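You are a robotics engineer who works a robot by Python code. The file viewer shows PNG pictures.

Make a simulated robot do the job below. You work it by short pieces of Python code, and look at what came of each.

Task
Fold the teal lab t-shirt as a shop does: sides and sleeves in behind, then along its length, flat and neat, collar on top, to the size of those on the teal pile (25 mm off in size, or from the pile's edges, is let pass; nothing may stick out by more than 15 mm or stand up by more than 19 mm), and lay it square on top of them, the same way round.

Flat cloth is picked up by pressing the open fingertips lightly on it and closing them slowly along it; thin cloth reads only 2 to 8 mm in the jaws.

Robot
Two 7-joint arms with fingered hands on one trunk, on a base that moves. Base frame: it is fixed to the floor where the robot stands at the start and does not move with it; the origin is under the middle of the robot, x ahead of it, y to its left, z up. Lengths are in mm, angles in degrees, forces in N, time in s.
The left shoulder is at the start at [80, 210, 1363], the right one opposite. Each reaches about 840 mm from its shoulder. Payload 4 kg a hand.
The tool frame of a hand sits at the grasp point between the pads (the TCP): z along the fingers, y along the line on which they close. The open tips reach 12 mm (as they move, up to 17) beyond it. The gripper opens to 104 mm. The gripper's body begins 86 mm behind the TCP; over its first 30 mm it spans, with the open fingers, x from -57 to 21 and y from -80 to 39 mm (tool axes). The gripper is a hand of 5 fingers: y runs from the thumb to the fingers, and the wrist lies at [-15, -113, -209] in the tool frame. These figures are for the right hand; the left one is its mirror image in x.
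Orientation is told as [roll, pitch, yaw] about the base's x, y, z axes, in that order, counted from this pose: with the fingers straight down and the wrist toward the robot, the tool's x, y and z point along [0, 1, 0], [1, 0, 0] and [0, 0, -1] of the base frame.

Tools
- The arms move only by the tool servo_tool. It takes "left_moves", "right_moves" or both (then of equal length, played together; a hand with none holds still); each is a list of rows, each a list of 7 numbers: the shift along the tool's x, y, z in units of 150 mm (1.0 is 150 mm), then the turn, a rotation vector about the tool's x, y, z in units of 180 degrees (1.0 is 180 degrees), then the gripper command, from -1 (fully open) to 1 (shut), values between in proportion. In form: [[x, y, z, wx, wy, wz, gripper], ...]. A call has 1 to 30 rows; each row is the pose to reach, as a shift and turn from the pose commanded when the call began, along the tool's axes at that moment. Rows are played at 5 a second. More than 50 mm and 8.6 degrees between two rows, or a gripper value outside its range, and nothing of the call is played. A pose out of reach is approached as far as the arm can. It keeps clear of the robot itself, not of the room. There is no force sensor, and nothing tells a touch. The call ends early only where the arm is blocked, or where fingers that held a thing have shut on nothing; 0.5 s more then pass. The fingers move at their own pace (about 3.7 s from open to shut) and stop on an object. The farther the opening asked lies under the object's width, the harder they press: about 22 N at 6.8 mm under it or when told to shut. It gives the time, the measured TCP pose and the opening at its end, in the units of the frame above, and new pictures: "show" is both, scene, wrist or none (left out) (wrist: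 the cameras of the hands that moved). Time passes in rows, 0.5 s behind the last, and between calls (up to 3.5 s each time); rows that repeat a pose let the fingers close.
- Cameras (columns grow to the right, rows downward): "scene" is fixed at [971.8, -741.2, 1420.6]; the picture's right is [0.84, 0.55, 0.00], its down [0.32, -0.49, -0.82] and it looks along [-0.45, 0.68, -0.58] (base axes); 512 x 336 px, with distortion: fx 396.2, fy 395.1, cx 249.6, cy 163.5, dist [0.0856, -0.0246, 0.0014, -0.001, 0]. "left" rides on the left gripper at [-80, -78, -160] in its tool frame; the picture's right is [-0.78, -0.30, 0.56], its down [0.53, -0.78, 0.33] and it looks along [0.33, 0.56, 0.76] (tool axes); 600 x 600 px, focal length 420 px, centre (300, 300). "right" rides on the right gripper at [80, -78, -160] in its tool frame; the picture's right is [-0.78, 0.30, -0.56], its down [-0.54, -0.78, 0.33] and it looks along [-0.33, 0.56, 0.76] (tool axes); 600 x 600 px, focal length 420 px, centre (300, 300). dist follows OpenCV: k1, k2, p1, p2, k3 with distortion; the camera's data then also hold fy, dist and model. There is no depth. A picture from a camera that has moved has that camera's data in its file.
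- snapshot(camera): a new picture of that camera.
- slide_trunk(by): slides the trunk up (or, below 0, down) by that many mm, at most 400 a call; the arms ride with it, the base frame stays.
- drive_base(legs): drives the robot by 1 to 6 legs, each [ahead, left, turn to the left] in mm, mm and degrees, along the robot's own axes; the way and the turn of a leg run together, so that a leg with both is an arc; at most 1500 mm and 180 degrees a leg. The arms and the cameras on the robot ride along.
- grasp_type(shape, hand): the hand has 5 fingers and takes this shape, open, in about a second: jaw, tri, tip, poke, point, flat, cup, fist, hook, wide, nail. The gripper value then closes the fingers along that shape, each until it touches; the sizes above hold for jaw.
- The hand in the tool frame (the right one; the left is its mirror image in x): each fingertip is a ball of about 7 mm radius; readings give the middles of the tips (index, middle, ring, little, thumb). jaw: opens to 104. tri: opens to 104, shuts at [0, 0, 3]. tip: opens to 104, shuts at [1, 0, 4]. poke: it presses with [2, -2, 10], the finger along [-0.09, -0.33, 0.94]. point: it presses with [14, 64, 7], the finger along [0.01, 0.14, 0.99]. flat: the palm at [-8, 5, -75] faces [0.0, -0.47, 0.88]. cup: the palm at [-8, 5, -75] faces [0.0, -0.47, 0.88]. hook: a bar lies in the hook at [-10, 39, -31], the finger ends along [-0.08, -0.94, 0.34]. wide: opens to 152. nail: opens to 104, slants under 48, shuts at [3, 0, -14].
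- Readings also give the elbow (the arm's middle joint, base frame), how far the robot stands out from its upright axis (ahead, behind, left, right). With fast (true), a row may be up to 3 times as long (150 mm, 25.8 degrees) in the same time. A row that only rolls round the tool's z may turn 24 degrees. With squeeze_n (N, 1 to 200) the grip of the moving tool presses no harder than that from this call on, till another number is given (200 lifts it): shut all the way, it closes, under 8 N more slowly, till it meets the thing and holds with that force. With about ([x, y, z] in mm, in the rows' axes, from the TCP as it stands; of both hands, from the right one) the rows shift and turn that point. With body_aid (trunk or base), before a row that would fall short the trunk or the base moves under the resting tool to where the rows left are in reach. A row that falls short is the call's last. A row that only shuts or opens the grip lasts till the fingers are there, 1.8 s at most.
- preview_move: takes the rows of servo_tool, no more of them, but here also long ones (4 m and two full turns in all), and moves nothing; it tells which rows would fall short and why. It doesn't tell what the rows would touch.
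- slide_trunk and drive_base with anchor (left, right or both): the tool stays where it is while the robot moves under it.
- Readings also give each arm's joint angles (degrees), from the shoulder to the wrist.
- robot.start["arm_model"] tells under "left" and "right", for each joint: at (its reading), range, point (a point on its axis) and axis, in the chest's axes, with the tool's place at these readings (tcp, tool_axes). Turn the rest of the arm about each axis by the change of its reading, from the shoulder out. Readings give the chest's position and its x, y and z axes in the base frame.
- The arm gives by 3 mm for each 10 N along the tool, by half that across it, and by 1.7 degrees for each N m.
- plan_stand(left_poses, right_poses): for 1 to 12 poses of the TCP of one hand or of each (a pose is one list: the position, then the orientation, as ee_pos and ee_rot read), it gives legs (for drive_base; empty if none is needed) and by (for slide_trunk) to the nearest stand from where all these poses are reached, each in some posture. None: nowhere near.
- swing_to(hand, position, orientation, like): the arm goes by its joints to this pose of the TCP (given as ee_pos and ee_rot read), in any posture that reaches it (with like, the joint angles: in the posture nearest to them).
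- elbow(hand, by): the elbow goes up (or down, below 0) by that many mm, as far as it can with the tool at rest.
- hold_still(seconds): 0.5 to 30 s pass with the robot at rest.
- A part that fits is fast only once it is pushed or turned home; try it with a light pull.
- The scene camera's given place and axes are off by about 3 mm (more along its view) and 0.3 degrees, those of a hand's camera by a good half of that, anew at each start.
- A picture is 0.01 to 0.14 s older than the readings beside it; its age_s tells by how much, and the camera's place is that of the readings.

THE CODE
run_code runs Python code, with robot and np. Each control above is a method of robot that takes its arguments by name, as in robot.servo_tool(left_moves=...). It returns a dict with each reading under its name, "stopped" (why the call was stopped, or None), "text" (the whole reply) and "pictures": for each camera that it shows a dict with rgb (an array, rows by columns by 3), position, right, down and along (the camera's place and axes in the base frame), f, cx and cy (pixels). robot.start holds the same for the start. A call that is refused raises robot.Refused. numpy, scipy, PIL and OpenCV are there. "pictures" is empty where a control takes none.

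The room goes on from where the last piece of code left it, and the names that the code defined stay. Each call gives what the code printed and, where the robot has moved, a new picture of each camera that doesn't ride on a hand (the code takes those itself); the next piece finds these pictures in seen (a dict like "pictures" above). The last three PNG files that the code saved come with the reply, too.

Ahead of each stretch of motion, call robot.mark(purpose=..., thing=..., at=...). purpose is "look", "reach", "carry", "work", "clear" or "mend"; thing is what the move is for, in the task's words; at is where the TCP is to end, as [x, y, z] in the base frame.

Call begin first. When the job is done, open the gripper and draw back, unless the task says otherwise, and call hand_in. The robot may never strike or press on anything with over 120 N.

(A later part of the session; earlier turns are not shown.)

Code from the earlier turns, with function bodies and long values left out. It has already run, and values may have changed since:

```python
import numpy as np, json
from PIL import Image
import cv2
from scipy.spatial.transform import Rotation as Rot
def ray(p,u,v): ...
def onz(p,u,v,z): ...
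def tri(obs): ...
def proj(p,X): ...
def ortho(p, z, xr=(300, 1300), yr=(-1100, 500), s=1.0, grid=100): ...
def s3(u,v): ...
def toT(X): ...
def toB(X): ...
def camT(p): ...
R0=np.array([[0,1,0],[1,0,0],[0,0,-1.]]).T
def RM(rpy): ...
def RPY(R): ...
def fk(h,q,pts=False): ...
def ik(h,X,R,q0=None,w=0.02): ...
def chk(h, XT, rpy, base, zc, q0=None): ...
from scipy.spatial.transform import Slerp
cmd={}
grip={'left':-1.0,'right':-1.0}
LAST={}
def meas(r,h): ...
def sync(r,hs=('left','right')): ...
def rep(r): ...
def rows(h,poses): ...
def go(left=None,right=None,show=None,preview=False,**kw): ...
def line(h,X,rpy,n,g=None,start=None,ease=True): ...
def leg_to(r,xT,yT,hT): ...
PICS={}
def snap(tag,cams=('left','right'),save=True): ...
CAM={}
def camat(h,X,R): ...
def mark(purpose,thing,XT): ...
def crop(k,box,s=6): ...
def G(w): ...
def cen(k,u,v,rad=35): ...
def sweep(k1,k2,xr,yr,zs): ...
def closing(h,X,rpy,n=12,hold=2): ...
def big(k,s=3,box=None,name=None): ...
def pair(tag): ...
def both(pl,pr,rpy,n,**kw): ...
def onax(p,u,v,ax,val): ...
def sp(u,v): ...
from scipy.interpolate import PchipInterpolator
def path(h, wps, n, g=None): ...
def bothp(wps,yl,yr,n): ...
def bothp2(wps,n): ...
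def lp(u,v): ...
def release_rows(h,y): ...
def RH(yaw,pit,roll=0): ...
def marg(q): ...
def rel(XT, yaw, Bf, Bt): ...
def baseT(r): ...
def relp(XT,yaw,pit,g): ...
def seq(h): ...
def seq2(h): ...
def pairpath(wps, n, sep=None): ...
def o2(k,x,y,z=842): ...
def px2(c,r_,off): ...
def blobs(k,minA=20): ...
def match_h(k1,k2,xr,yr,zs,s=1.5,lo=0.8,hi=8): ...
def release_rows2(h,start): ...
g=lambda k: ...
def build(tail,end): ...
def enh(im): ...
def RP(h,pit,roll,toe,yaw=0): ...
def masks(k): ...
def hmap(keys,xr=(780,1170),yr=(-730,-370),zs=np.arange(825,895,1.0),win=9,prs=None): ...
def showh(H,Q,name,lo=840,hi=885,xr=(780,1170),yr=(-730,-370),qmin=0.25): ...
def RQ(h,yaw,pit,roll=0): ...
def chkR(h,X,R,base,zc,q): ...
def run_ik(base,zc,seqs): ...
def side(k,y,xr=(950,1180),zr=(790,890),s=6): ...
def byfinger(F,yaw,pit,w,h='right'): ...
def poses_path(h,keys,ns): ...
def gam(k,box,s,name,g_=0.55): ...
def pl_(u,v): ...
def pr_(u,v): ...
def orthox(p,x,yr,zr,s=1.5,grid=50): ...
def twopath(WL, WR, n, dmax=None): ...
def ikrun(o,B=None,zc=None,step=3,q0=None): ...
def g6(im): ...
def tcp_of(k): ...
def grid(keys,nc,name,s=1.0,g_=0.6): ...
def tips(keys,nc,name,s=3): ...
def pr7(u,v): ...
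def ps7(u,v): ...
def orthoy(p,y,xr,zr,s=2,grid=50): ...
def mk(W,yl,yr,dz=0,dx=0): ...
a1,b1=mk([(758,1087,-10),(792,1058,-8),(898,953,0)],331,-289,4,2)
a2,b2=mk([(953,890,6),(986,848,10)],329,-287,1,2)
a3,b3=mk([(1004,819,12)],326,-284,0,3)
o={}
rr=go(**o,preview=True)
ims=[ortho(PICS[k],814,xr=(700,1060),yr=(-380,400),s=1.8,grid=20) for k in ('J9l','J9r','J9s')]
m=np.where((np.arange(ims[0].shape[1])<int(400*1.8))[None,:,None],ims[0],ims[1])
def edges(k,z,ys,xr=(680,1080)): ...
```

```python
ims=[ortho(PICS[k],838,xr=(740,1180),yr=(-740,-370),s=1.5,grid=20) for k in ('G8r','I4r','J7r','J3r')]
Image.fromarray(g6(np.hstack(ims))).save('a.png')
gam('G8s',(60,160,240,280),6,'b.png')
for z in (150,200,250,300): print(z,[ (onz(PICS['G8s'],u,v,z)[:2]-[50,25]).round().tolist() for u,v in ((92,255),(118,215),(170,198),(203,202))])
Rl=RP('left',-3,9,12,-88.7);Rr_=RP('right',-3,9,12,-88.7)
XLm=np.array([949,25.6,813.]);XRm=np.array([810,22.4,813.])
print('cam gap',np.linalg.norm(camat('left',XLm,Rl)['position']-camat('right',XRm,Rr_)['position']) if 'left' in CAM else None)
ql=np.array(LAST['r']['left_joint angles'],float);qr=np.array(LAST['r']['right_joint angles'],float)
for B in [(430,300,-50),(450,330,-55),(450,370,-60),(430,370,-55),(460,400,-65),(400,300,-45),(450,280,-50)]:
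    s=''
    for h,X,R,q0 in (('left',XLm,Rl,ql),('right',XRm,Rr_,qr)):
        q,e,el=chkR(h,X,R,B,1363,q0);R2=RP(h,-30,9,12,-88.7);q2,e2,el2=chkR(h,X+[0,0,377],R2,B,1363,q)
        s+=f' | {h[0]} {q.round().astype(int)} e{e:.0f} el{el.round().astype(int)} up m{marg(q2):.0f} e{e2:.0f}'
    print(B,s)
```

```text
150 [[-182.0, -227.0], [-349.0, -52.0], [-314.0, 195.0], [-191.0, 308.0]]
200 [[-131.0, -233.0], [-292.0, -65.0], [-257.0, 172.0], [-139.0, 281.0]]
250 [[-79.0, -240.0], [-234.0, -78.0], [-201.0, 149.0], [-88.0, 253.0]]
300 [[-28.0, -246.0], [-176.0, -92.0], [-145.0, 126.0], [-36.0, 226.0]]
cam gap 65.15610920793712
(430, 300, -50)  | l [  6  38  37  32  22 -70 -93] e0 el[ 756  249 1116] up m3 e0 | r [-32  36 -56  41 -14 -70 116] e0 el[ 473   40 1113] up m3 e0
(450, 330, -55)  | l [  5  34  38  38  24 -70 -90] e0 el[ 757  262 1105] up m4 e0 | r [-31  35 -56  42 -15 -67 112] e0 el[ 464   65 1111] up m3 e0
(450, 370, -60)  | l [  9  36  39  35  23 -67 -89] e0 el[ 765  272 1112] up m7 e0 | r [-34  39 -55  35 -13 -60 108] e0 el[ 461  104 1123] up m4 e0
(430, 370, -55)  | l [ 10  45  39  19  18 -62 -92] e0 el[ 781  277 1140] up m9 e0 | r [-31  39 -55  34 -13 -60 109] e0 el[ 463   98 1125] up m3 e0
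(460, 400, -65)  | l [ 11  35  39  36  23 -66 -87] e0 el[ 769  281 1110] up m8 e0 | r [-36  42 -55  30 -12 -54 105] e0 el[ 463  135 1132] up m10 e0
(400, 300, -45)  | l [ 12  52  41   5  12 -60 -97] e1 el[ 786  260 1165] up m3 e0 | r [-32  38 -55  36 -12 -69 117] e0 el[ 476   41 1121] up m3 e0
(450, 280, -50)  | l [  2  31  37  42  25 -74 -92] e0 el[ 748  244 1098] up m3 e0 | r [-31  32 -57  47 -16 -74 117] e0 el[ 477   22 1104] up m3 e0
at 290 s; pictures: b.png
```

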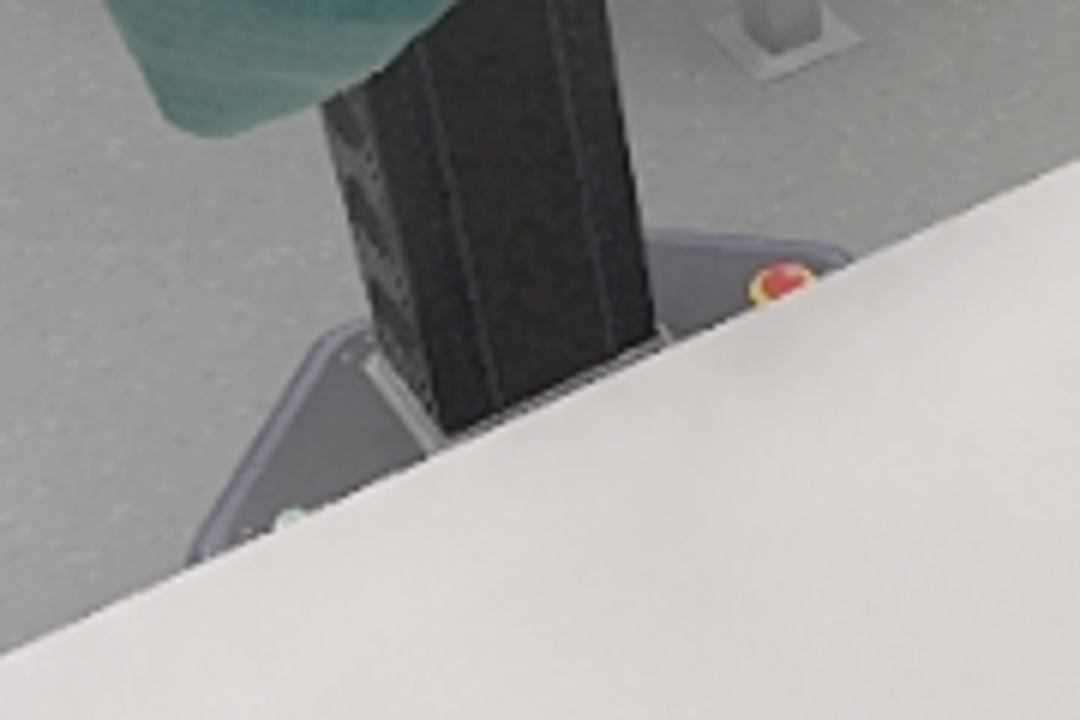

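```python
snap('K0',('left','right','scene'),save=False)
Image.fromarray(np.hstack([PICS['K0l']['rgb'],PICS['K0r']['rgb']])).save('a.png')
o=ortho(PICS['K0s'],808,(600,1150),(-450,450),1.3,50)
Image.fromarray(o).save('b.png')
ims=[ortho(PICS[k],838,(720,1200),(-760,-340),1.2,50) for k in ['G8r','I4r','J7r']]
Image.fromarray(np.hstack(ims)).save('c.png')
print(cmd,grip)
```

```text
{'left': (array([ 880. ,  277.1, 1010. ]), array([[ 0.,  1.,  0.],
       [ 1.,  0.,  0.],
       [ 0.,  0., -1.]])), 'right': (array([ 880. , -241.4, 1010. ]), array([[ 0.,  1., -0.],
       [ 1.,  0.,  0.],
       [ 0., -0., -1.]]))} {'left': -0.34615384615384626, 'right': -0.34615384615384626}
at 290 s; pictures: a.png, b.png, c.png
```

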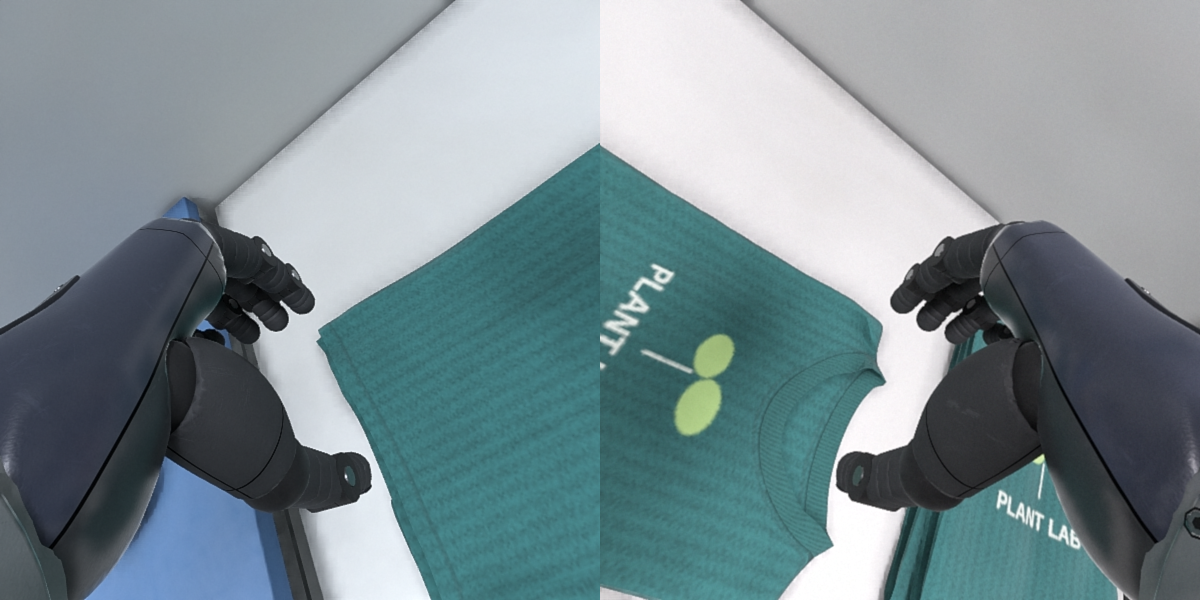

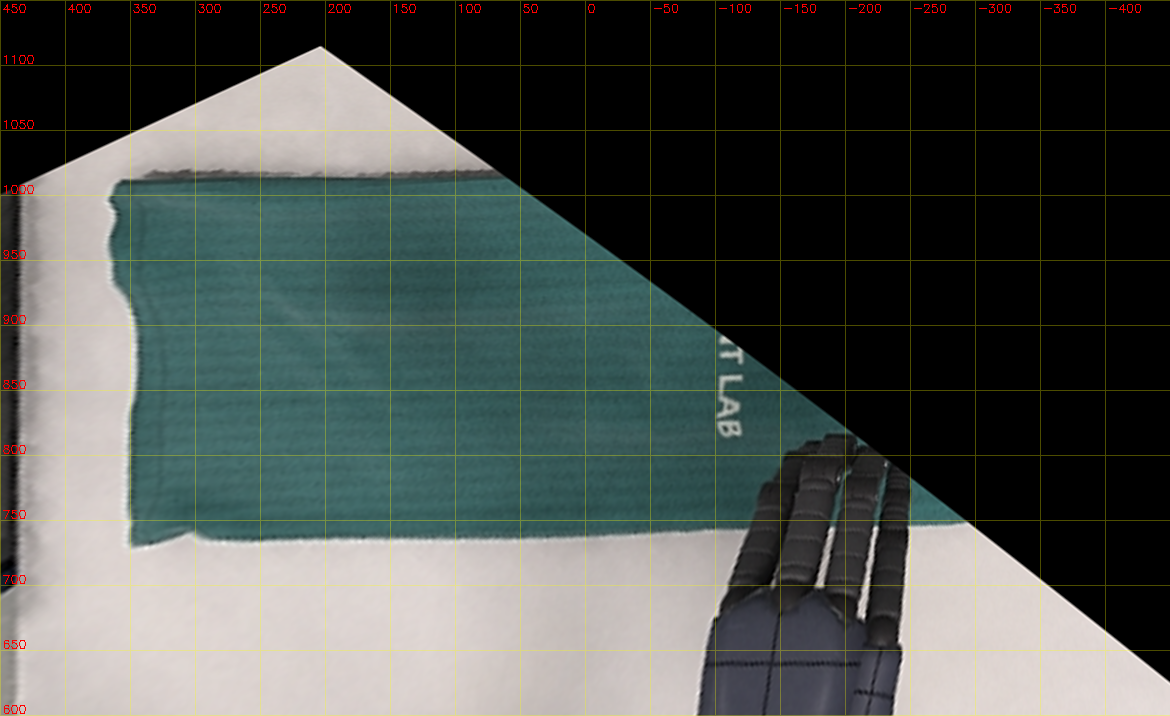

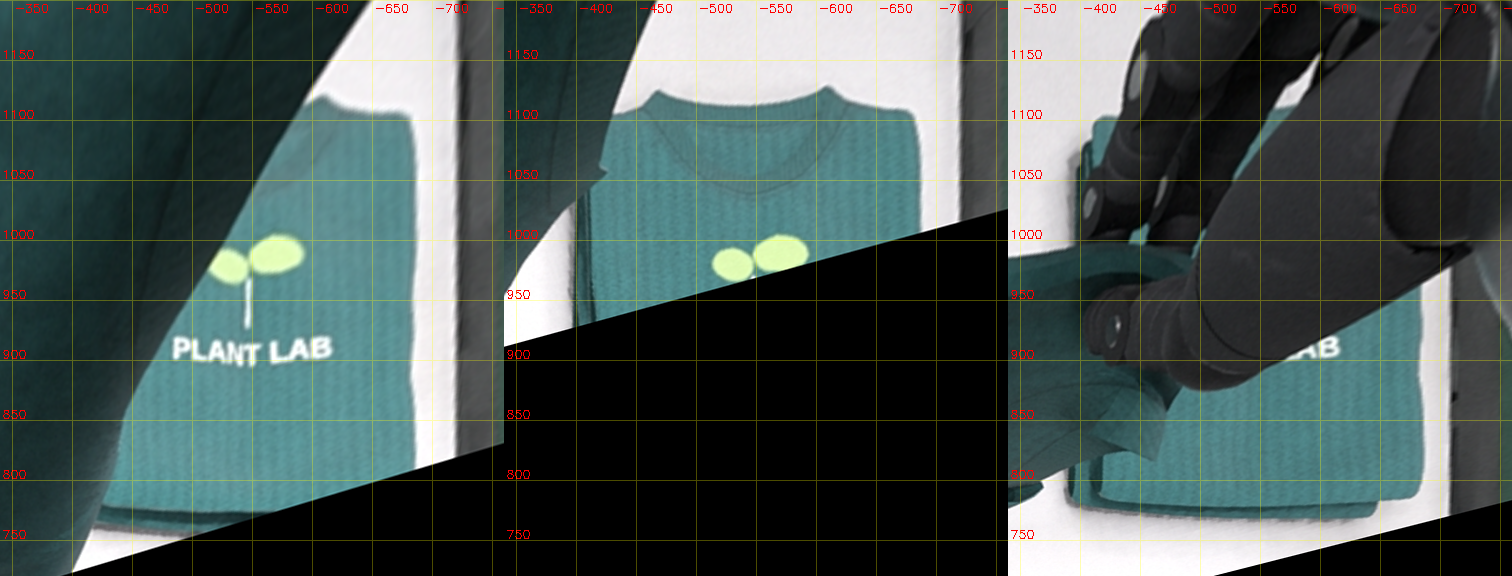

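```python
ROLL,TOE=9,12
def pairpose(w,sep=139.):
    a=np.radians(w[3]);e=np.array([-np.sin(a),np.cos(a),0])*sep/2
    return {'left':(np.array(w[:3],float)+e,RP('left',w[4],ROLL,TOE,w[3])),'right':(np.array(w[:3],float)-e,RP('right',w[4],ROLL,TOE,w[3]))}
def pp2(w0,wps,n,sep=139.,g=None,k=0.55):
    W=np.array([list(w0)]+[list(w) for w in wps],float)
    dd=np.r_[0,np.cumsum(np.linalg.norm(np.diff(W[:,:3],axis=0),axis=1)+2.5*abs(np.diff(W[:,3]))+1.5*abs(np.diff(W[:,4]))+1e-3)];dd/=dd[-1]
    f=PchipInterpolator(dd,W);out={'left':[],'right':[]}
    for i in range(1,n+1):
        t=i/n;s=(1-k)*t+k*(3*t*t-2*t**3);p=pairpose(f(s),sep)
        for h in out: out[h].append((p[h][0],p[h][1],grip[h] if g is None else g))
    return out
print(pairpose((879.5,24,812,-88.7,-3)))
for B in [(450,340,-55),(450,370,-60),(440,400,-65),(430,400,-60),(450,420,-70)]:
  for zc in (1363,1420):
    print('---',B,zc)
    for h in('left','right'):
        q=np.array(LAST['r'][h+'_joint angles'],float);ms=[]
        for w in [(879.5,24,900,-88.7,-3),(879.5,24,812,-88.7,-3),(879.5,24,950,-88.7,-12),(879.5,24,1080,-88.7,-22),(879.5,24,1190,-88.7,-30)]:
            p=pairpose(w)[h];q,e,el=chkR(h,p[0],p[1],B,zc,q);ms.append((round(marg(q)),np.round(e,1).tolist()))
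        print(h,ms,q.round())
```

```text
{'left': (array([949. ,  25.6, 812. ]), array([[ 1. , -0.2, -0.2],
       [-0.2, -1. , -0.1],
       [-0.1,  0.1, -1. ]])), 'right': (array([810. ,  22.4, 812. ]), array([[ 1. ,  0.2,  0.2],
       [ 0.2, -1. , -0. ],
       [ 0.1,  0.1, -1. ]]))}
--- (450, 340, -55) 1363
left [(32, 0.0), (34, 0.0), (27, 0.0), (14, 0.0), (6, 0.0)] [   1.   43.   40.   91.   44. -109.  -60.]
right [(35, 0.0), (40, 0.0), (26, 0.0), (8, 0.0), (3, 0.0)] [ -36.   48.  -43.   84.  -41. -112.   69.]
--- (450, 340, -55) 1420
left [(41, 0.0), (4, 0.0), (35, 0.0), (21, 0.0), (12, 0.0)] [   1.   36.   40.   88.   47. -103.  -66.]
right [(44, 0.0), (17, 0.0), (34, 0.0), (15, 0.0), (3, 0.0)] [ -28.   48.  -59.   81.  -31. -112.   83.]
--- (450, 370, -60) 1363
left [(33, 0.0), (32, 0.0), (28, 0.0), (15, 0.0), (7, 0.0)] [   4.   44.   41.   90.   43. -108.  -60.]
right [(41, 0.0), (33, 0.0), (32, 0.0), (15, 0.0), (4, 0.0)] [ -29.   57.  -57.   81.  -25. -111.   77.]
--- (450, 370, -60) 1420
left [(42, 0.0), (3, 1.4), (36, 0.0), (22, 0.0), (13, 0.0)] [   4.   36.   40.   87.   46. -102.  -66.]
right [(42, 0.0), (3, 1.0), (39, 0.0), (21, 0.0), (9, 0.0)] [ -29.   50.  -58.   78.  -29. -106.   82.]
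--- (440, 400, -65) 1363
left [(35, 0.0), (27, 0.0), (29, 0.0), (16, 0.0), (8, 0.0)] [   8.   46.   41.   87.   41. -107.  -62.]
right [(44, 0.0), (17, 0.0), (38, 0.0), (22, 0.0), (12, 0.0)] [ -31.   59.  -56.   74.  -22. -103.   77.]
--- (440, 400, -65) 1420
left [(37, 0.0), (3, 9.1), (37, 0.0), (23, 0.0), (14, 0.0)] [   8.   39.   42.   84.   44. -101.  -68.]
right [(29, 0.0), (3, 22.6), (40, 0.0), (27, 0.0), (16, 0.0)] [-30.  55. -62.  71. -22. -99.  84.]
--- (430, 400, -60) 1363
left [(38, 0.0), (14, 0.0), (32, 0.0), (19, 0.0), (11, 0.0)] [   4.   48.   40.   82.   39. -104.  -63.]
right [(46, 0.0), (21, 0.0), (37, 0.0), (20, 0.0), (10, 0.0)] [ -28.   59.  -56.   75.  -23. -105.   77.]
--- (430, 400, -60) 1420
left [(27, 0.0), (3, 22.9), (39, 0.0), (25, 0.0), (16, 0.0)] [  3.  42.  42.  79.  41. -99. -70.]
right [(32, 0.0), (3, 17.7), (42, 0.0), (25, 0.0), (14, 0.0)] [ -26.   54.  -61.   72.  -23. -101.   84.]
--- (450, 420, -70) 1363
left [(34, 0.0), (31, 0.0), (29, 0.0), (16, 0.0), (8, 0.0)] [  11.   45.   42.   90.   41. -107.  -61.]
right [(39, 0.0), (7, 0.0), (43, 0.0), (26, 0.0), (17, 0.0)] [-33.  60. -56.  72. -21. -98.  76.]
--- (450, 420, -70) 1420
left [(40, 0.0), (3, 4.0), (37, 0.0), (23, 0.0), (14, 0.0)] [  11.   37.   42.   87.   44. -101.  -67.]
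right [(23, 0.1), (3, 31.1), (36, 0.0), (31, 0.0), (20, 0.0)] [-31.  57. -64.  69. -19. -95.  84.]
at 290 s; pictures: none, as the robot has not moved
```

```python
print(LAST['r']['text'])
print(list(PICS.keys()))
Image.fromarray(cv2.resize(PICS['K0s']['rgb'],None,fx=2.5,fy=2.5,interpolation=cv2.INTER_CUBIC)).save('a.png')
```

```text
clock: 290.3
left_ee_pos: [921.9, -41.0, 1010.0]
left_ee_rot: [0.2, 0.1, -19.9]
left_gripper_width: 70.6
left_shape: jaw
left_fingertips: [[-5.8, 41.8, 4.5], [10.2, 41.7, 4.2], [27.7, 42.8, 0.2], [41.6, 40.3, -12.1], [0.3, -43.4, 3.1]]
left_joint angles: [-20.0, 14.9, 34.4, 104.5, 1.2, -81.0, -16.2]
left_elbow: [558.0, 18.0, 1069.0]
right_ee_pos: [744.2, -528.3, 1010.0]
right_ee_rot: [0.2, 0.0, -20.1]
right_gripper_width: 69.2
right_shape: jaw
right_fingertips: [[5.5, 42.2, 3.8], [-11.0, 41.7, 4.8], [-28.1, 43.4, 0.4], [-41.2, 44.7, -13.0], [0.9, -43.2, 2.0]]
right_joint angles: [55.7, 18.7, -49.3, 103.8, 16.2, -78.2, -0.7]
right_elbow: [382.0, -414.0, 1074.0]
left joints allow a turn about the tool's z of: [190.0, -200.0]
right joints allow a turn about the tool's z of: [80.0, -190.0]
trunk travel left (down, up): [-738.0, 102.0]
robot x, y, heading: [373.2, -103.9, -19.8]
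stands out: [570.0, 270.0, 310.0, 340.0]
chest position: [374.9, -105.7, 1362.6]
chest axes: [[0.9408, -0.339, -0.0025], [0.339, 0.9408, 0.0004], [0.0022, -0.0012, 1.0]]
['al', 'ar', 'bl', 'br', '0l', '0r', '0s', 'cl', 'cr', 'dl', 'dr', 'el', 'er', 'fl', 'fr', 'fs', 'gl', 'gr', 'gs', 'hl', 'hr', 'hs', 'il', 'ir', 'is', 'jl', 'jr', 'js', 'kl', 'kr', 'ks', 'll', 'lr', 'ls', 'ml', 'mr', 'ms', 'nl', 'nr', 'ns', 'ol', 'or', 'os', 'pl', 'pr', 'ps', 'ql', 'qr', 'qs', 'rl', 'rr', 'rs', 'sl', 'sr', 'tl', 'tr', 'ul', 'ur', 'vl', 'vr', 'wl', 'wr', 'xl', 'xr', 'yl', 'yr', 'zl', 'zr', 'Al', 'Ar', 'Bl', 'Br', 'Cl', 'Cr', 'Dl', 'Dr', 'El', 'Er', 'Es', 'Fl', 'Fr', 'G0l', 'G0r', 'G0s', 'G1l', 'G1r', 'G2l', 'G2r', 'G3l', 'G3r', 'G4l', 'G4r', 'G5l', 'G5r', 'G6l', 'G6r', 'G7l', 'G7r', 'G8l', 'G8r', 'G8s', 'G9l', 'G9r', 'G9s', 'H0l', 'H0r', 'H0s', 'H1l', 'H1r', 'H1s', 'H2l', 'H2r', 'H2s', 'H3l', 'H4l', 'H5l', 'H5r', 'H5s', 'H6l', 'H6r', 'H6s', 'H7l', 'H7r', 'H7s', 'H8r', 'H9r', 'I0l', 'I0r', 'I0s', 'I1l', 'I1r', 'I1s', 'I2l', 'I2r', 'I3l', 'I3r', 'I4l', 'I4r', 'I4s', 'I5l', 'I5r', 'I5s', 'I6l', 'I6r', 'I6s', 'I7l', 'I7r', 'I7s', 'I8l', 'I8r', 'I9l', 'I9r', 'I9s', 'J0l', 'J0r', 'J0s', 'J1l', 'J1r', 'J1s', 'J2l', 'J2r', 'J2s', 'J3l', 'J3r', 'J3s', 'J4l', 'J4r', 'J4s', 'J5l', 'J5r', 'J5s', 'J6l', 'J6r', 'J6s', 'J7l', 'J7r', 'J7s', 'J8l', 'J8r', 'J8s', 'J9l', 'J9r', 'J9s', 'K0l', 'K0r', 'K0s']
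at 290 s; pictures: a.png
```

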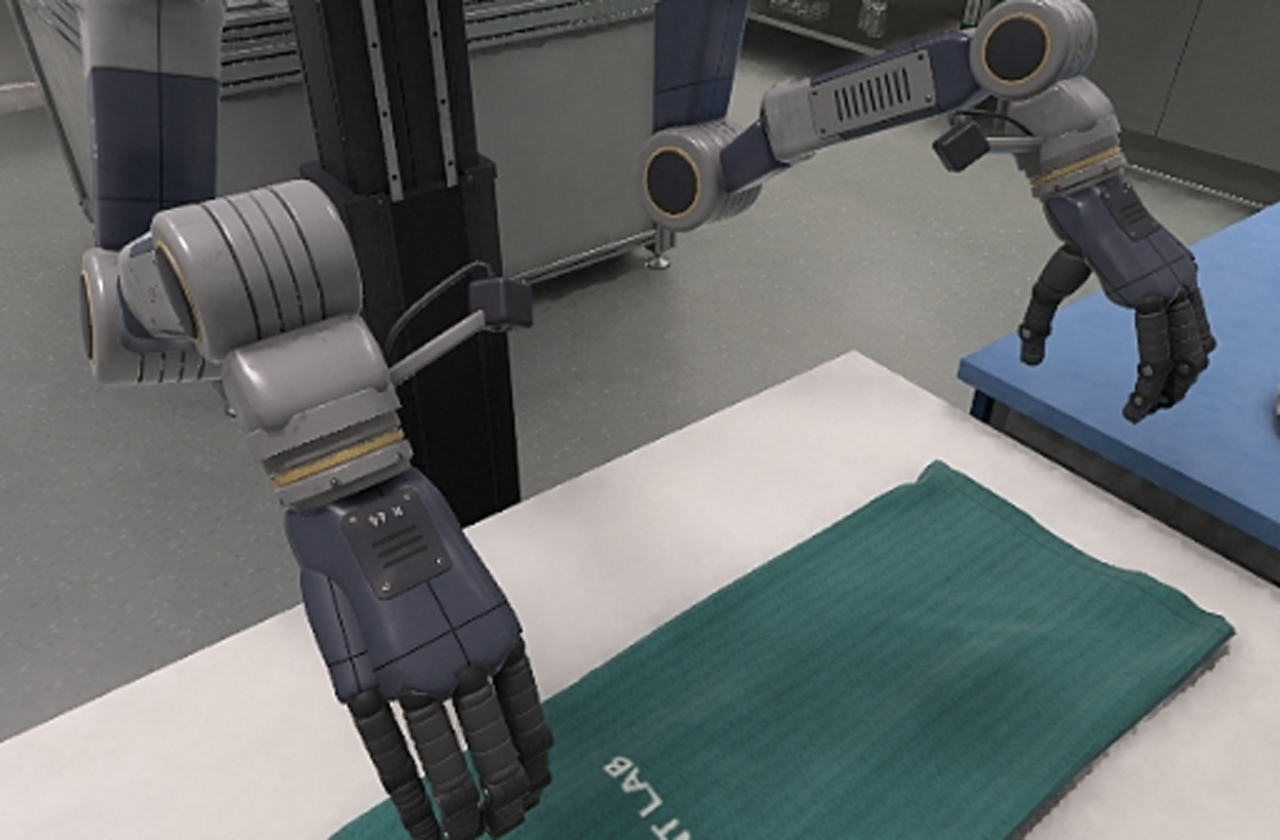

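```python
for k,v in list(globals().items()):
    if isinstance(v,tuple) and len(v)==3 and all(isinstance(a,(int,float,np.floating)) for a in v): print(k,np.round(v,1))
ks=[k for k in ['Es','G0s','G8s','G9s','H0s','H1s'] ]
ims=[PICS[k]['rgb'] for k in ks]
Image.fromarray(np.vstack([np.hstack(ims[:3]),np.hstack(ims[3:])])).save('a.png')
ks=['0s','fs','gs','hs','ns','rs']
ims=[PICS[k]['rgb'] for k in ks]
Image.fromarray(np.vstack([np.hstack(ims[:3]),np.hstack(ims[3:])])).save('b.png')
```

```text
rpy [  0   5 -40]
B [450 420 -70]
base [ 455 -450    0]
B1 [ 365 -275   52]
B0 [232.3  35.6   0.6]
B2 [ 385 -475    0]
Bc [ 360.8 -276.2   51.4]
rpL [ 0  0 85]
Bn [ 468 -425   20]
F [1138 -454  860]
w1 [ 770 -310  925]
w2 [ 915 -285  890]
at 290 s; pictures: a.png, b.png
```

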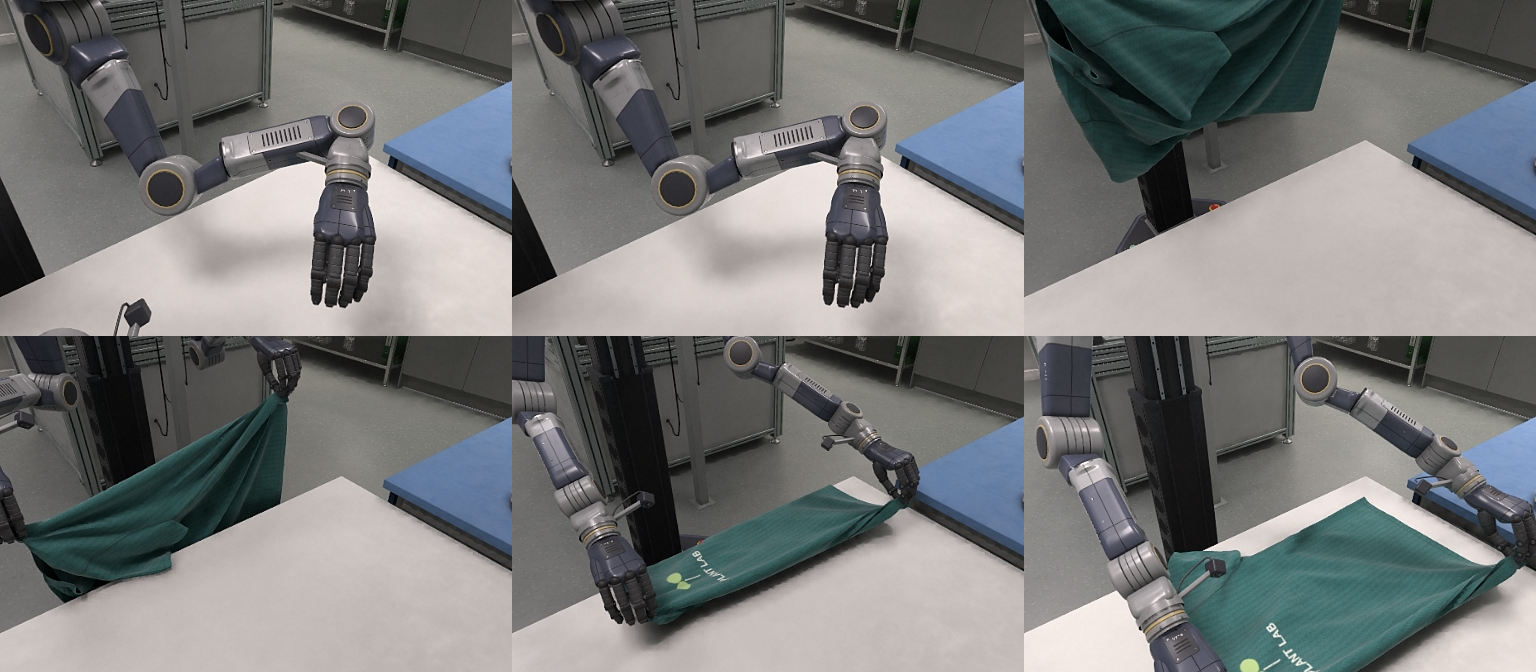

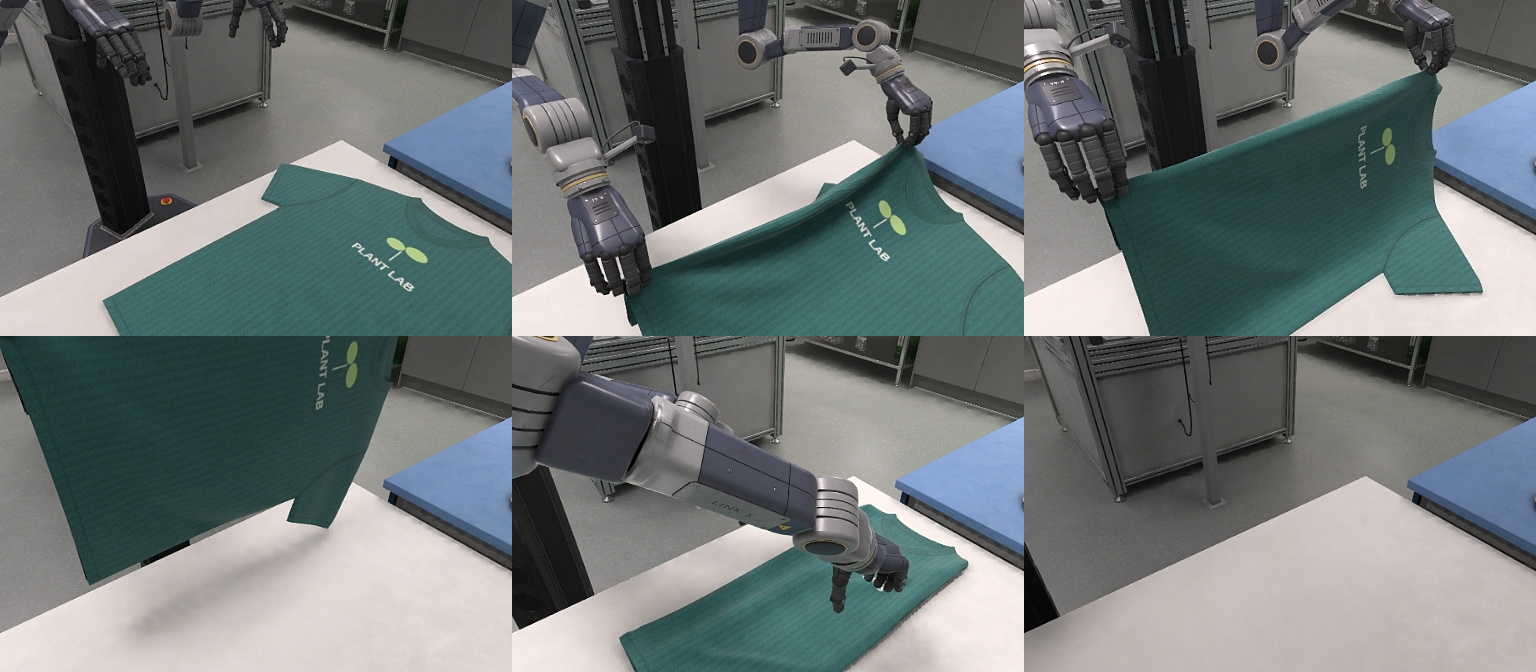

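```python
ks=['al','ar','0l','0r']
ims=[]
for k in ks:
    p=PICS[k];im=np.ascontiguousarray(g6(p['rgb'])).copy()
    for P0,P1 in [((536,436,800),(536,436,0)),((700,460,860),(700,460,0)),((536,436,0),(536,-757,0)),((536,436,0),(1295,436,0))]:
        Wp=np.linspace(P0,P1,60).astype(float)
        u,v=proj(p,Wp)
        ok=((Wp-p['position'])@np.array(p['along']))>50
        for a,b,c in zip(u,v,ok):
            if c and 0<=a<600 and 0<=b<600: cv2.circle(im,(int(a),int(b)),1,(255,0,0),-1)
    ims.append(im);print(k,np.round(p['position']),np.round(p['along'],2))
Image.fromarray(np.vstack([np.hstack(ims[:2]),np.hstack(ims[2:])])).save('a.png')
```

```text
al [ 639.  -16. 1282.] [ 0.6  0.3 -0.8]
ar [ 531. -149. 1281.] [ 0.6 -0.3 -0.8]
0l [ 397.   89. 1282.] [ 0.4  0.5 -0.8]
0r [ 340.  -72. 1281.] [ 0.6 -0.1 -0.8]
at 290 s; pictures: a.png
```

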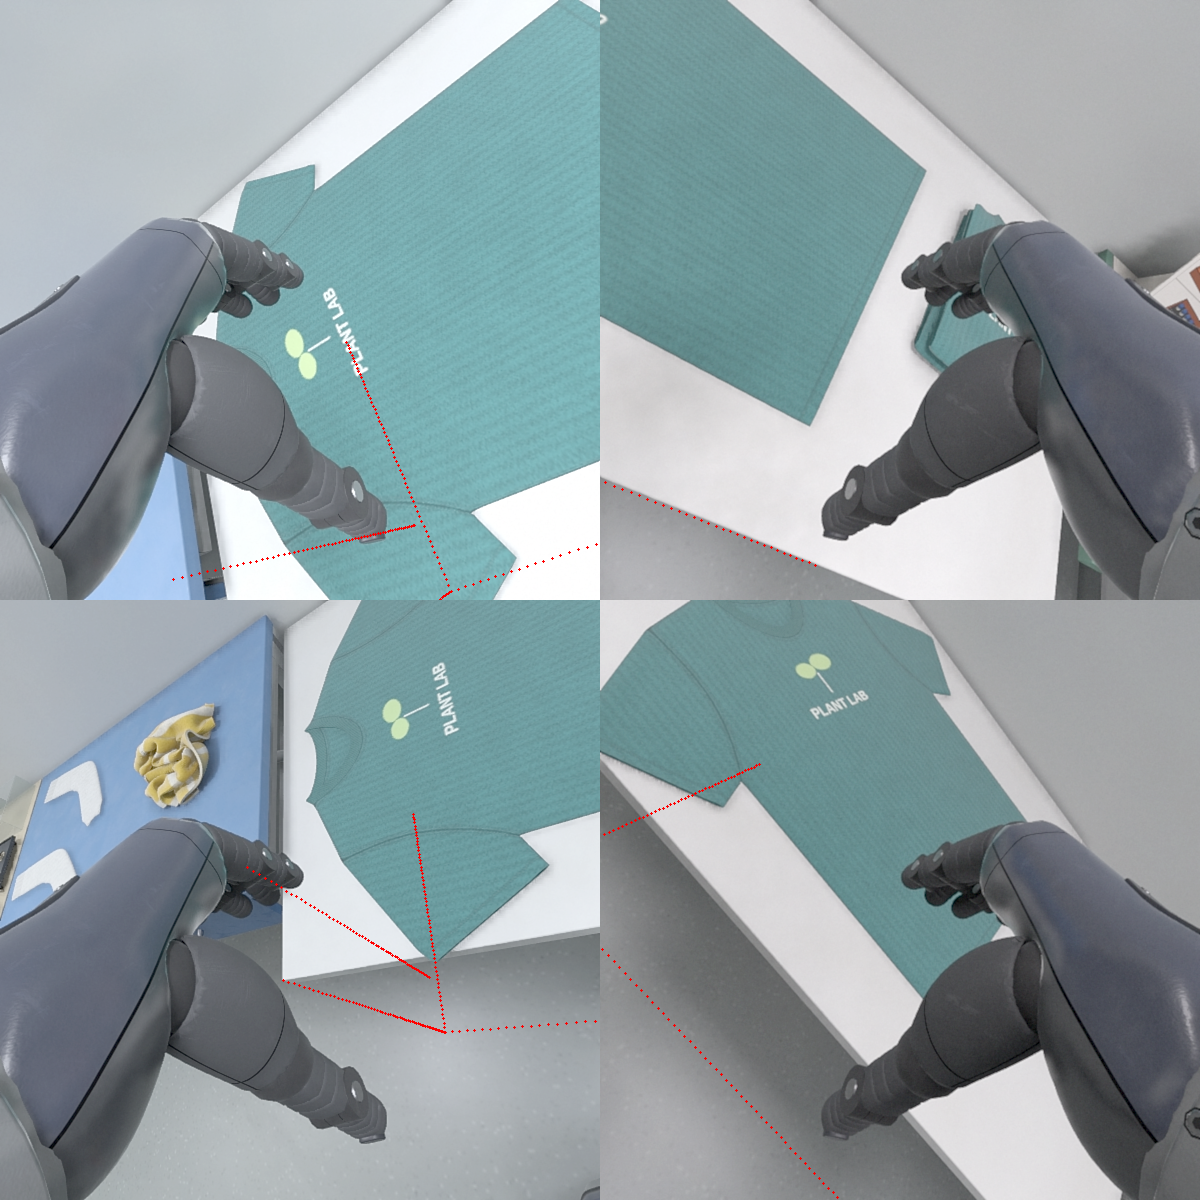

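```python
r=LAST['r']
for pit in (-3,-1,0,1):
  for h in('left','right'):
    T=np.array(r[h+'_fingertips']);T=T.copy();T[:4,1]+=7;T[4,1]-=7
    R=RP(h,pit,9,12,-88.7);P=(R@T.T).T
    Ts=np.array([[6,7,4],[-11,7,4],[-27,8,0],[-42,10,-12],[0,-8,3.]]);Ts[:,0]*=(-1 if h=='left' else 1)
    print(pit,h,'open z',P[:,2].round(1),'x',P[:,0].round(),'y',P[:,1].round(),'shut z',(R@Ts.T).T[:,2].round(1))
ims=[ortho(PICS[k],806,(700,1060),(-380,400),1.0,50) for k in ['K0l','K0r','J9s']]
Image.fromarray(np.vstack(ims)).save('a.png')
```

```text
-3 left open z [ 0.5 -1.5  0.  10.  -7.3] x [-15.   0.  18.  34.   9.] y [-47. -50. -54. -54.  49.] shut z [-2.5 -4.9 -3.2  6.7 -3.6]
-3 right open z [ 1.1 -2.2 -0.2 11.3 -6. ] x [ 17.   1. -15. -30. -10.] y [-47. -50. -56. -59.  49.] shut z [-2.5 -4.9 -3.2  6.7 -3.6]
-1 left open z [-1.2 -3.3 -1.9  8.1 -5.6] x [-15.   0.  18.  34.   9.] y [-47. -50. -54. -54.  49.] shut z [-2.7 -5.2 -3.6  6.1 -3.4]
-1 right open z [-0.5 -4.  -2.1  9.2 -4.3] x [ 17.   1. -15. -30. -10.] y [-47. -50. -56. -60.  49.] shut z [-2.7 -5.2 -3.6  6.1 -3.4]
0 left open z [-2.  -4.1 -2.8  7.1 -4.7] x [-15.   0.  18.  34.   9.] y [-47. -50. -54. -54.  49.] shut z [-2.8 -5.4 -3.9  5.8 -3.2]
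0 right open z [-1.3 -4.8 -3.1  8.2 -3.5] x [ 17.   1. -15. -30. -10.] y [-47. -50. -56. -60.  49.] shut z [-2.8 -5.4 -3.9  5.8 -3.2]
1 left open z [-2.8 -5.  -3.8  6.2 -3.9] x [-15.   0.  18.  34.   9.] y [-47. -50. -54. -54.  50.] shut z [-2.9 -5.6 -4.1  5.4 -3.1]
1 right open z [-2.1 -5.7 -4.   7.2 -2.6] x [ 17.   1. -15. -30. -10.] y [-47. -50. -55. -60.  49.] shut z [-2.9 -5.6 -4.1  5.4 -3.1]
at 290 s; pictures: a.png
```

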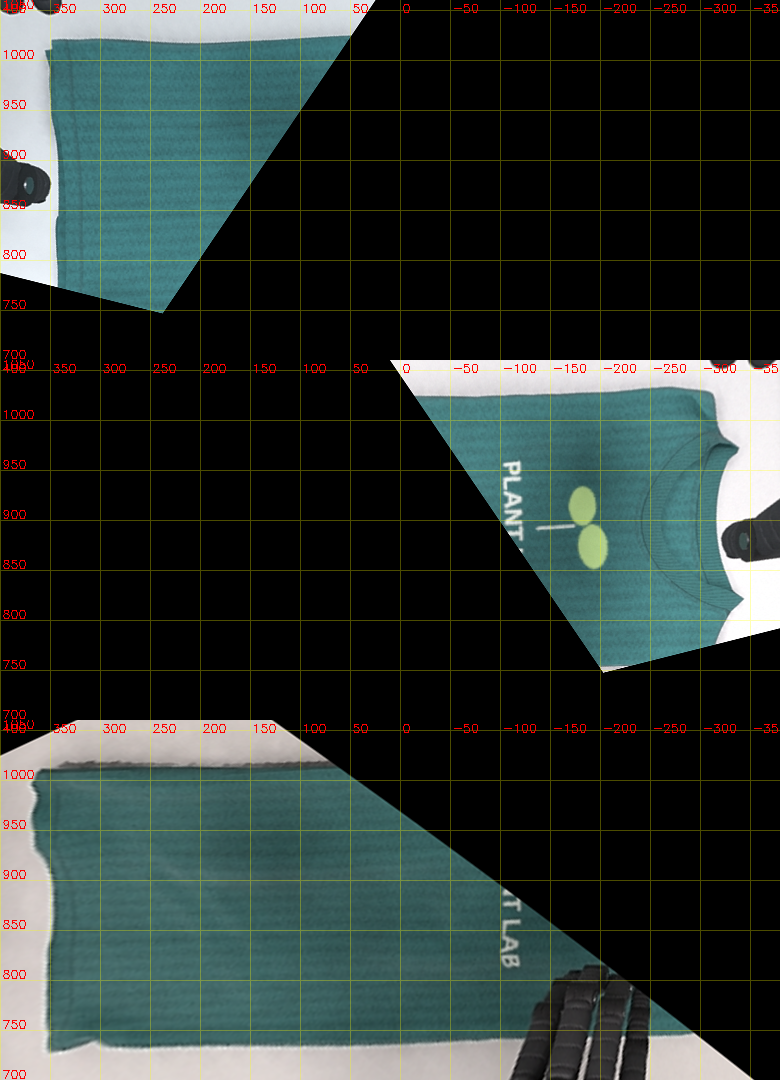

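```python
def handof(k):
    p=PICS[k];h=k[-1]
    if h=='l': c=np.array([-80,-78,-160.]);A=np.array([[-0.78,-0.30,0.56],[0.53,-0.78,0.33],[0.33,0.56,0.76]]).T
    else: c=np.array([80,-78,-160.]);A=np.array([[-0.78,0.30,-0.56],[-0.54,-0.78,0.33],[-0.33,0.56,0.76]]).T
    Wc=np.array([p['right'],p['down'],p['along']]).T
    U,_,Vt=np.linalg.svd(Wc@np.linalg.inv(A));R=U@Vt
    X=np.array(p['position'])-R@c
    e=Rot.from_matrix(R@R0.T).as_euler('ZYX',degrees=True)
    return X,e
for k in PICS:
    if k[-1] in 'lr':
        X,e=handof(k)
        if X[2]<875: print(k,X.round(),e.round(1))
```

```text
cl [762. 329. 831.] [ 0.   0.2 -0.1]
cr [ 763. -280.  833.] [-0.4  0.3 -0.2]
dl [765. 327. 813.] [ 0.  -0.  -0.1]
dr [ 765. -281.  814.] [-0.4  0.2 -0.2]
el [765. 327. 812.] [ 0.1 -1.8  0.1]
er [ 765. -282.  813.] [-0.4 -1.8  0.1]
jl [711. 332. 851.] [  0.2 -36.    0.1]
jr [ 711. -287.  853.] [  0.1 -36.   -0.1]
kl [679. 330. 817.] [  0.2 -39.9   0. ]
kr [ 679. -285.  819.] [  0.  -39.7   0. ]
ll [639. 330. 840.] [  0.2 -39.9   0.1]
lr [ 654. -285.  834.] [  0.  -39.7  -0. ]
ol [706.  23. 815.] [85.1 -1.8  0.1]
or [920.  25. 816.] [95.  -1.2 -0.2]
pl [706.  24. 814.] [85.1 -1.9  0.1]
pr [920.  25. 815.] [95.  -1.5 -0.2]
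ul [ 847. -442.  861.] [ -4.8 -31.8  -0.5]
ur [ 847. -656.  863.] [  4.7 -31.9   0.1]
vl [ 827. -442.  852.] [ -4.5 -34.6  -0.5]
vr [ 827. -655.  854.] [  5.  -34.6  -0.3]
zr [1126. -455.  852.] [ 9.8 29.8 -0.3]
Ar [1103. -457.  869.] [ 9.9 -0.1  0.1]
Br [1081. -461.  863.] [ 9.9 -5.2 -0. ]
Cr [1057. -465.  863.] [ 9.9 -9.  -0. ]
Er [ 991. -306.  839.] [41.8  0.  -0.4]
Fr [ 989. -314.  843.] [82.  -0.8 -0.3]
G0r [ 989. -314.  843.] [82.  -0.8 -0.3]
G1r [ 971. -320.  816.] [82.  -1.9 -0.2]
G4l [1076. -433.  853.] [-55.1  -3.8   0.1]
G5l [1083. -442.  854.] [-54.9  -3.4   0.1]
H0r [ 693. -253.  866.] [ -0.2 -28.2  -0.1]
H1r [ 918. -259.  866.] [ -0.9 -28.1  -0. ]
H3l [725. 314. 813.] [ 0.1 -1.8 -0.1]
H4l [725. 315. 811.] [ 0.1 -2.  -0.1]
H8r [ 733. -123.  814.] [-0.3 -1.8  0. ]
H9r [ 736. -124.  814.] [-0.3 -1.9  0.1]
I0r [ 785. -316.  859.] [-0.1 -4.8 -0. ]
I2l [594. 279. 813.] [ 0.1 -2.1 -0.2]
I2r [ 799. -328.  813.] [-0.2 -1.5 -0.2]
I3l [593. 279. 813.] [ 0.1 -1.8 -0.2]
I3r [ 800. -327.  813.] [-0.2 -1.5 -0.2]
I6l [598. 340. 847.] [  0.1 -14.2  -0.2]
I6r [ 692. -322.  830.] [  0.1 -22.3  -0. ]
I8l [922. 303. 814.] [-0.  -1.8 -0.2]
I8r [ 889. -288.  815.] [-0.2 -1.5 -0. ]
I9l [921. 303. 812.] [-0.  -1.9 -0.1]
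I9r [ 888. -288.  813.] [-0.1 -1.6  0. ]
J5l [934. 330. 849.] [ 0.  15.8  0.3]
J5r [ 935. -288.  851.] [-0.1 15.9  0.1]
J6l [965. 325. 818.] [ 0.1 22.   0.2]
J6r [ 975. -284.  819.] [-0.1 22.   0. ]
J8l [1000.  325.  818.] [ 0.2 12.1  0. ]
J8r [1008. -284.  819.] [-0.1 11.9 -0.1]
at 290 s; pictures: none, as the robot has not moved
```

```python
Bs=(432,385,-62)
leg=leg_to(LAST['r'],*Bs);print(leg)
mark('reach','teal lab t-shirt',(949,25.6,812))
r=robot.drive_base(legs=[leg]);sync(r);rep(r);print(r['stands out'])
```

```text
[-150.30133180795627, 344.7949280750971, -62.2]
t 293.6 stopped None base [427.2 379.9] -61.400000000000006 chest z 1362.6
  left [ 882.1   62.5 1010.7] [  0.1  -0.1 -61.5] w 70.6 dcmd [0. 0. 0.] q [-20.0, 14.7, 34.5, 104.7, 1.6, -80.8, -16.2] elb [ 650.7  349.6 1068. ]
  right [ 425.8 -184.1 1009.9] [  0.2   0.  -61.7] w 69.2 dcmd [0. 0. 0.] q [55.7, 18.8, -49.3, 103.7, 16.3, -78.3, -0.7] elb [ 231.5  141.7 1074. ]
[570.0, 270.0, 310.0, 350.0]
at 294 s; pictures: scene
```

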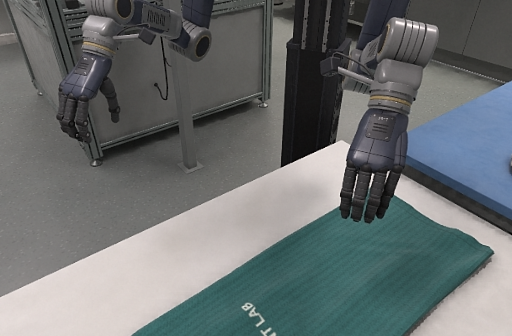

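```python
snap('K1',('left','right'),save=False)
WP=(879.5,24,812,-88.7,-1)
ph=pairpose((879.5,24,840,-88.7,-1))
def curve(h,pts,R,n,g,k=0.55):
    P=np.array([cmd[h][0]]+[np.array(p,float) for p in pts]);d=np.r_[0,np.cumsum(np.linalg.norm(np.diff(P,axis=0),axis=1))];d/=d[-1]
    f=PchipInterpolator(d,P);sl=Slerp([0,1],Rot.from_matrix([cmd[h][1],R]));out=[]
    for i in range(1,n+1):
        t=i/n;s=(1-k)*t+k*(3*t*t-2*t**3);out.append((f(s),sl(min(1,s*1.1)).as_matrix(),grip[h]+(g-grip[h])*t))
    return out
o={'left':curve('left',[(935,35,915),ph['left'][0]],ph['left'][1],16,G(84)),
   'right':curve('right',[(640,-60,985),(785,12,900),ph['right'][0]],ph['right'][1],16,G(84))}
q=ikrun(o,step=4)
go(**o,preview=True)
for h in o:
    print(h,max(np.linalg.norm(a[0]-b[0]) for a,b in zip(o[h][:-1],o[h][1:])))
lift=pp2(WP,[(879.5,24,950,-88.7,-10),(879.5,24,1190,-88.7,-30)],8)
ikrun(lift,step=2,q0=q)
Image.fromarray(np.hstack([PICS['K1l']['rgb'],PICS['K1r']['rgb']])).save('a.png')
```

```text
left [ 886.   60. 1006.] [-19.  16.  35. 102.   3. -80. -19.] 0.0 [ 651.  343. 1070.] 35
left [911.  48. 969.] [-11.  21.  36.  89.  12. -77. -37.] 0.0 [ 666.  322. 1077.] 38
left [934.  35. 918.] [ -1.  28.  36.  69.  19. -77. -59.] 0.0 [ 698.  294. 1091.] 38
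left [946.  28. 866.] [  9.  37.  35.  45.  21. -75. -79.] 0.0 [ 743.  274. 1113.] 40
left [949.  26. 840.] [ 13.  40.  34.  34.  21. -70. -84.] 0.0 [ 760.  271. 1122.] 32
right [ 441. -175. 1010.] [ 53.  19. -50. 104.  14. -78.   3.] 0.0 [ 233.  142. 1075.] 37
right [ 543. -114. 1002.] [ 37.  17. -57. 104.  -1. -78.  29.] 0.0 [ 254.  139. 1073.] 37
right [674. -42. 975.] [  6.  27. -58.  89.  -9. -81.  65.] 0.0 [ 315.   87. 1092.] 34
right [784.  12. 901.] [-23.  39. -54.  55.  -9. -71.  93.] 0.0 [ 414.   87. 1124.] 44
right [810.  22. 840.] [-36.  44. -53.  32.  -8. -59. 103.] 0.0 [ 454.  111. 1139.] 30
every row is in reach
left fingertips at the last pose, as now bent (base frame): [[874.0, -333.0, 839.0], [888.0, -342.0, 836.0], [903.0, -352.0, 838.0], [917.0, -358.0, 847.0], [922.0, -263.0, 835.0]]
right fingertips at the last pose, as now bent (base frame): [[771.0, -298.0, 839.0], [754.0, -297.0, 837.0], [737.0, -295.0, 838.0], [721.0, -295.0, 849.0], [775.0, -213.0, 835.0]]
left 14.75526799193068
right 41.66897846868537
left [949.  26. 843.] [ 13.  39.  35.  36.  22. -71. -86.] 0.0 [ 757.  273. 1119.] 34
left [949.  26. 944.] [  8.  36.  37.  59.  28. -86. -79.] 0.0 [ 736.  275. 1110.] 29
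left [ 949.   26. 1062.] [  6.  39.  39.  75.  34. -99. -71.] 0.0 [ 740.  262. 1119.] 16
left [ 949.   26. 1160.] [   7.   45.   41.   83.   39. -106.  -65.] 0.0 [ 756.  241. 1140.] 9
left [ 949.   26. 1190.] [   7.   47.   41.   85.   40. -108.  -63.] 0.0 [ 762.  234. 1149.] 7
right [810.  22. 843.] [-36.  44. -54.  33.  -9. -60. 104.] 0.0 [ 455.  112. 1139.] 31
right [810.  22. 944.] [-30.  44. -56.  54. -14. -78.  97.] 0.0 [ 444.   93. 1140.] 37
right [ 810.   22. 1062.] [-29.  50. -57.  67. -17. -95.  89.] 0.0 [ 461.   78. 1163.] 20
right [ 810.   22. 1160.] [ -30.   58.  -58.   73.  -19. -105.   82.] 0.0 [ 486.   69. 1196.] 10
right [ 810.   22. 1190.] [ -31.   61.  -59.   73.  -20. -107.   79.] 0.0 [ 494.   66. 1209.] 8
at 294 s; pictures: scene, a.png
```

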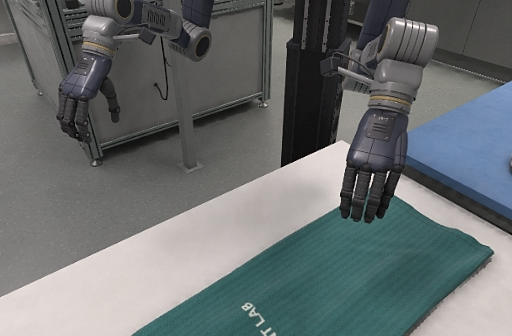

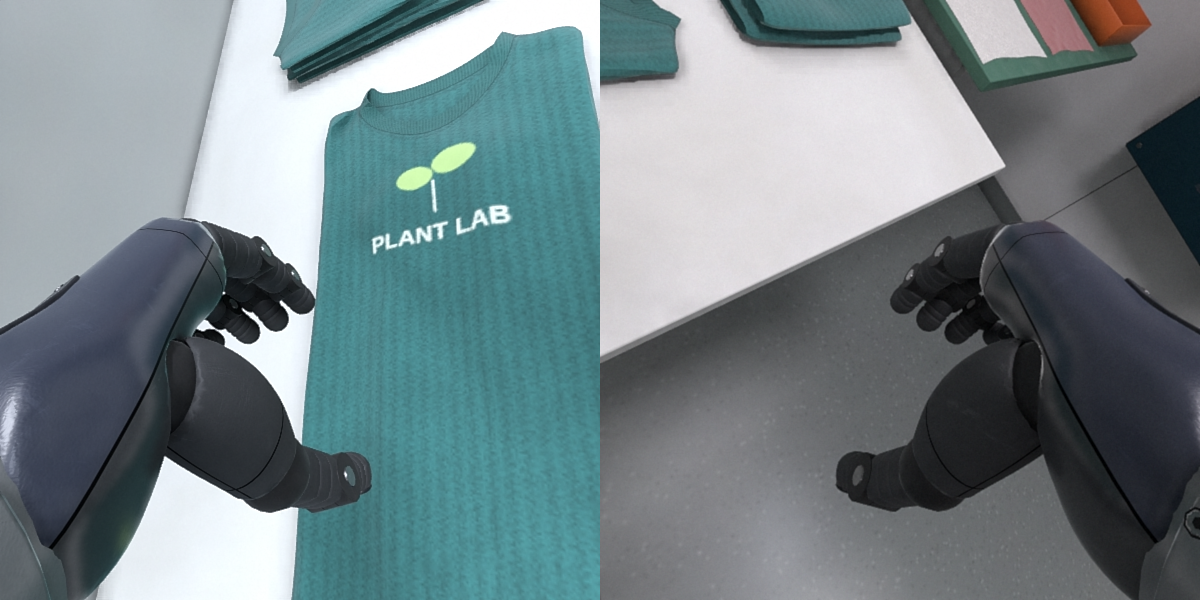

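```python
a=ortho(PICS['K1l'],810,(700,1180),(-600,200),1.6,50)
Image.fromarray(a).save('a.png')
b=ortho(PICS['K1r'],838,(700,900),(-760,-250),2.5,50)
Image.fromarray(b).save('b.png')
pd=pairpose((879.5,24,809,-88.7,-1))
o2={h:o[h]+line(h,pd[h][0],pd[h][1],3,G(84),start=o[h][-1]) for h in o}
ikrun({h:o2[h] for h in o2},step=30)
r_=go(**o2,preview=True)
```

```text
left [ 886.   60. 1006.] [-19.  16.  35. 102.   3. -80. -19.] 0.0 [ 651.  343. 1070.] 35
left [949.  26. 809.] [ 16.  42.  34.  23.  20. -64. -89.] 0.0 [ 776.  271. 1130.] 21
right [ 441. -175. 1010.] [ 53.  19. -50. 104.  14. -78.   3.] 0.0 [ 233.  142. 1075.] 37
right [810.  22. 809.] [-41.  46. -53.  20.  -7. -52. 107.] 0.0 [ 470.  126. 1145.] 18
every row is in reach
left fingertips at the last pose, as now bent (base frame): [[874.0, -334.0, 808.0], [888.0, -342.0, 805.0], [903.0, -352.0, 807.0], [917.0, -358.0, 816.0], [922.0, -264.0, 804.0]]
right fingertips at the last pose, as now bent (base frame): [[771.0, -298.0, 808.0], [754.0, -297.0, 806.0], [737.0, -295.0, 807.0], [721.0, -295.0, 818.0], [775.0, -213.0, 804.0]]
at 294 s; pictures: scene, a.png, b.png
```

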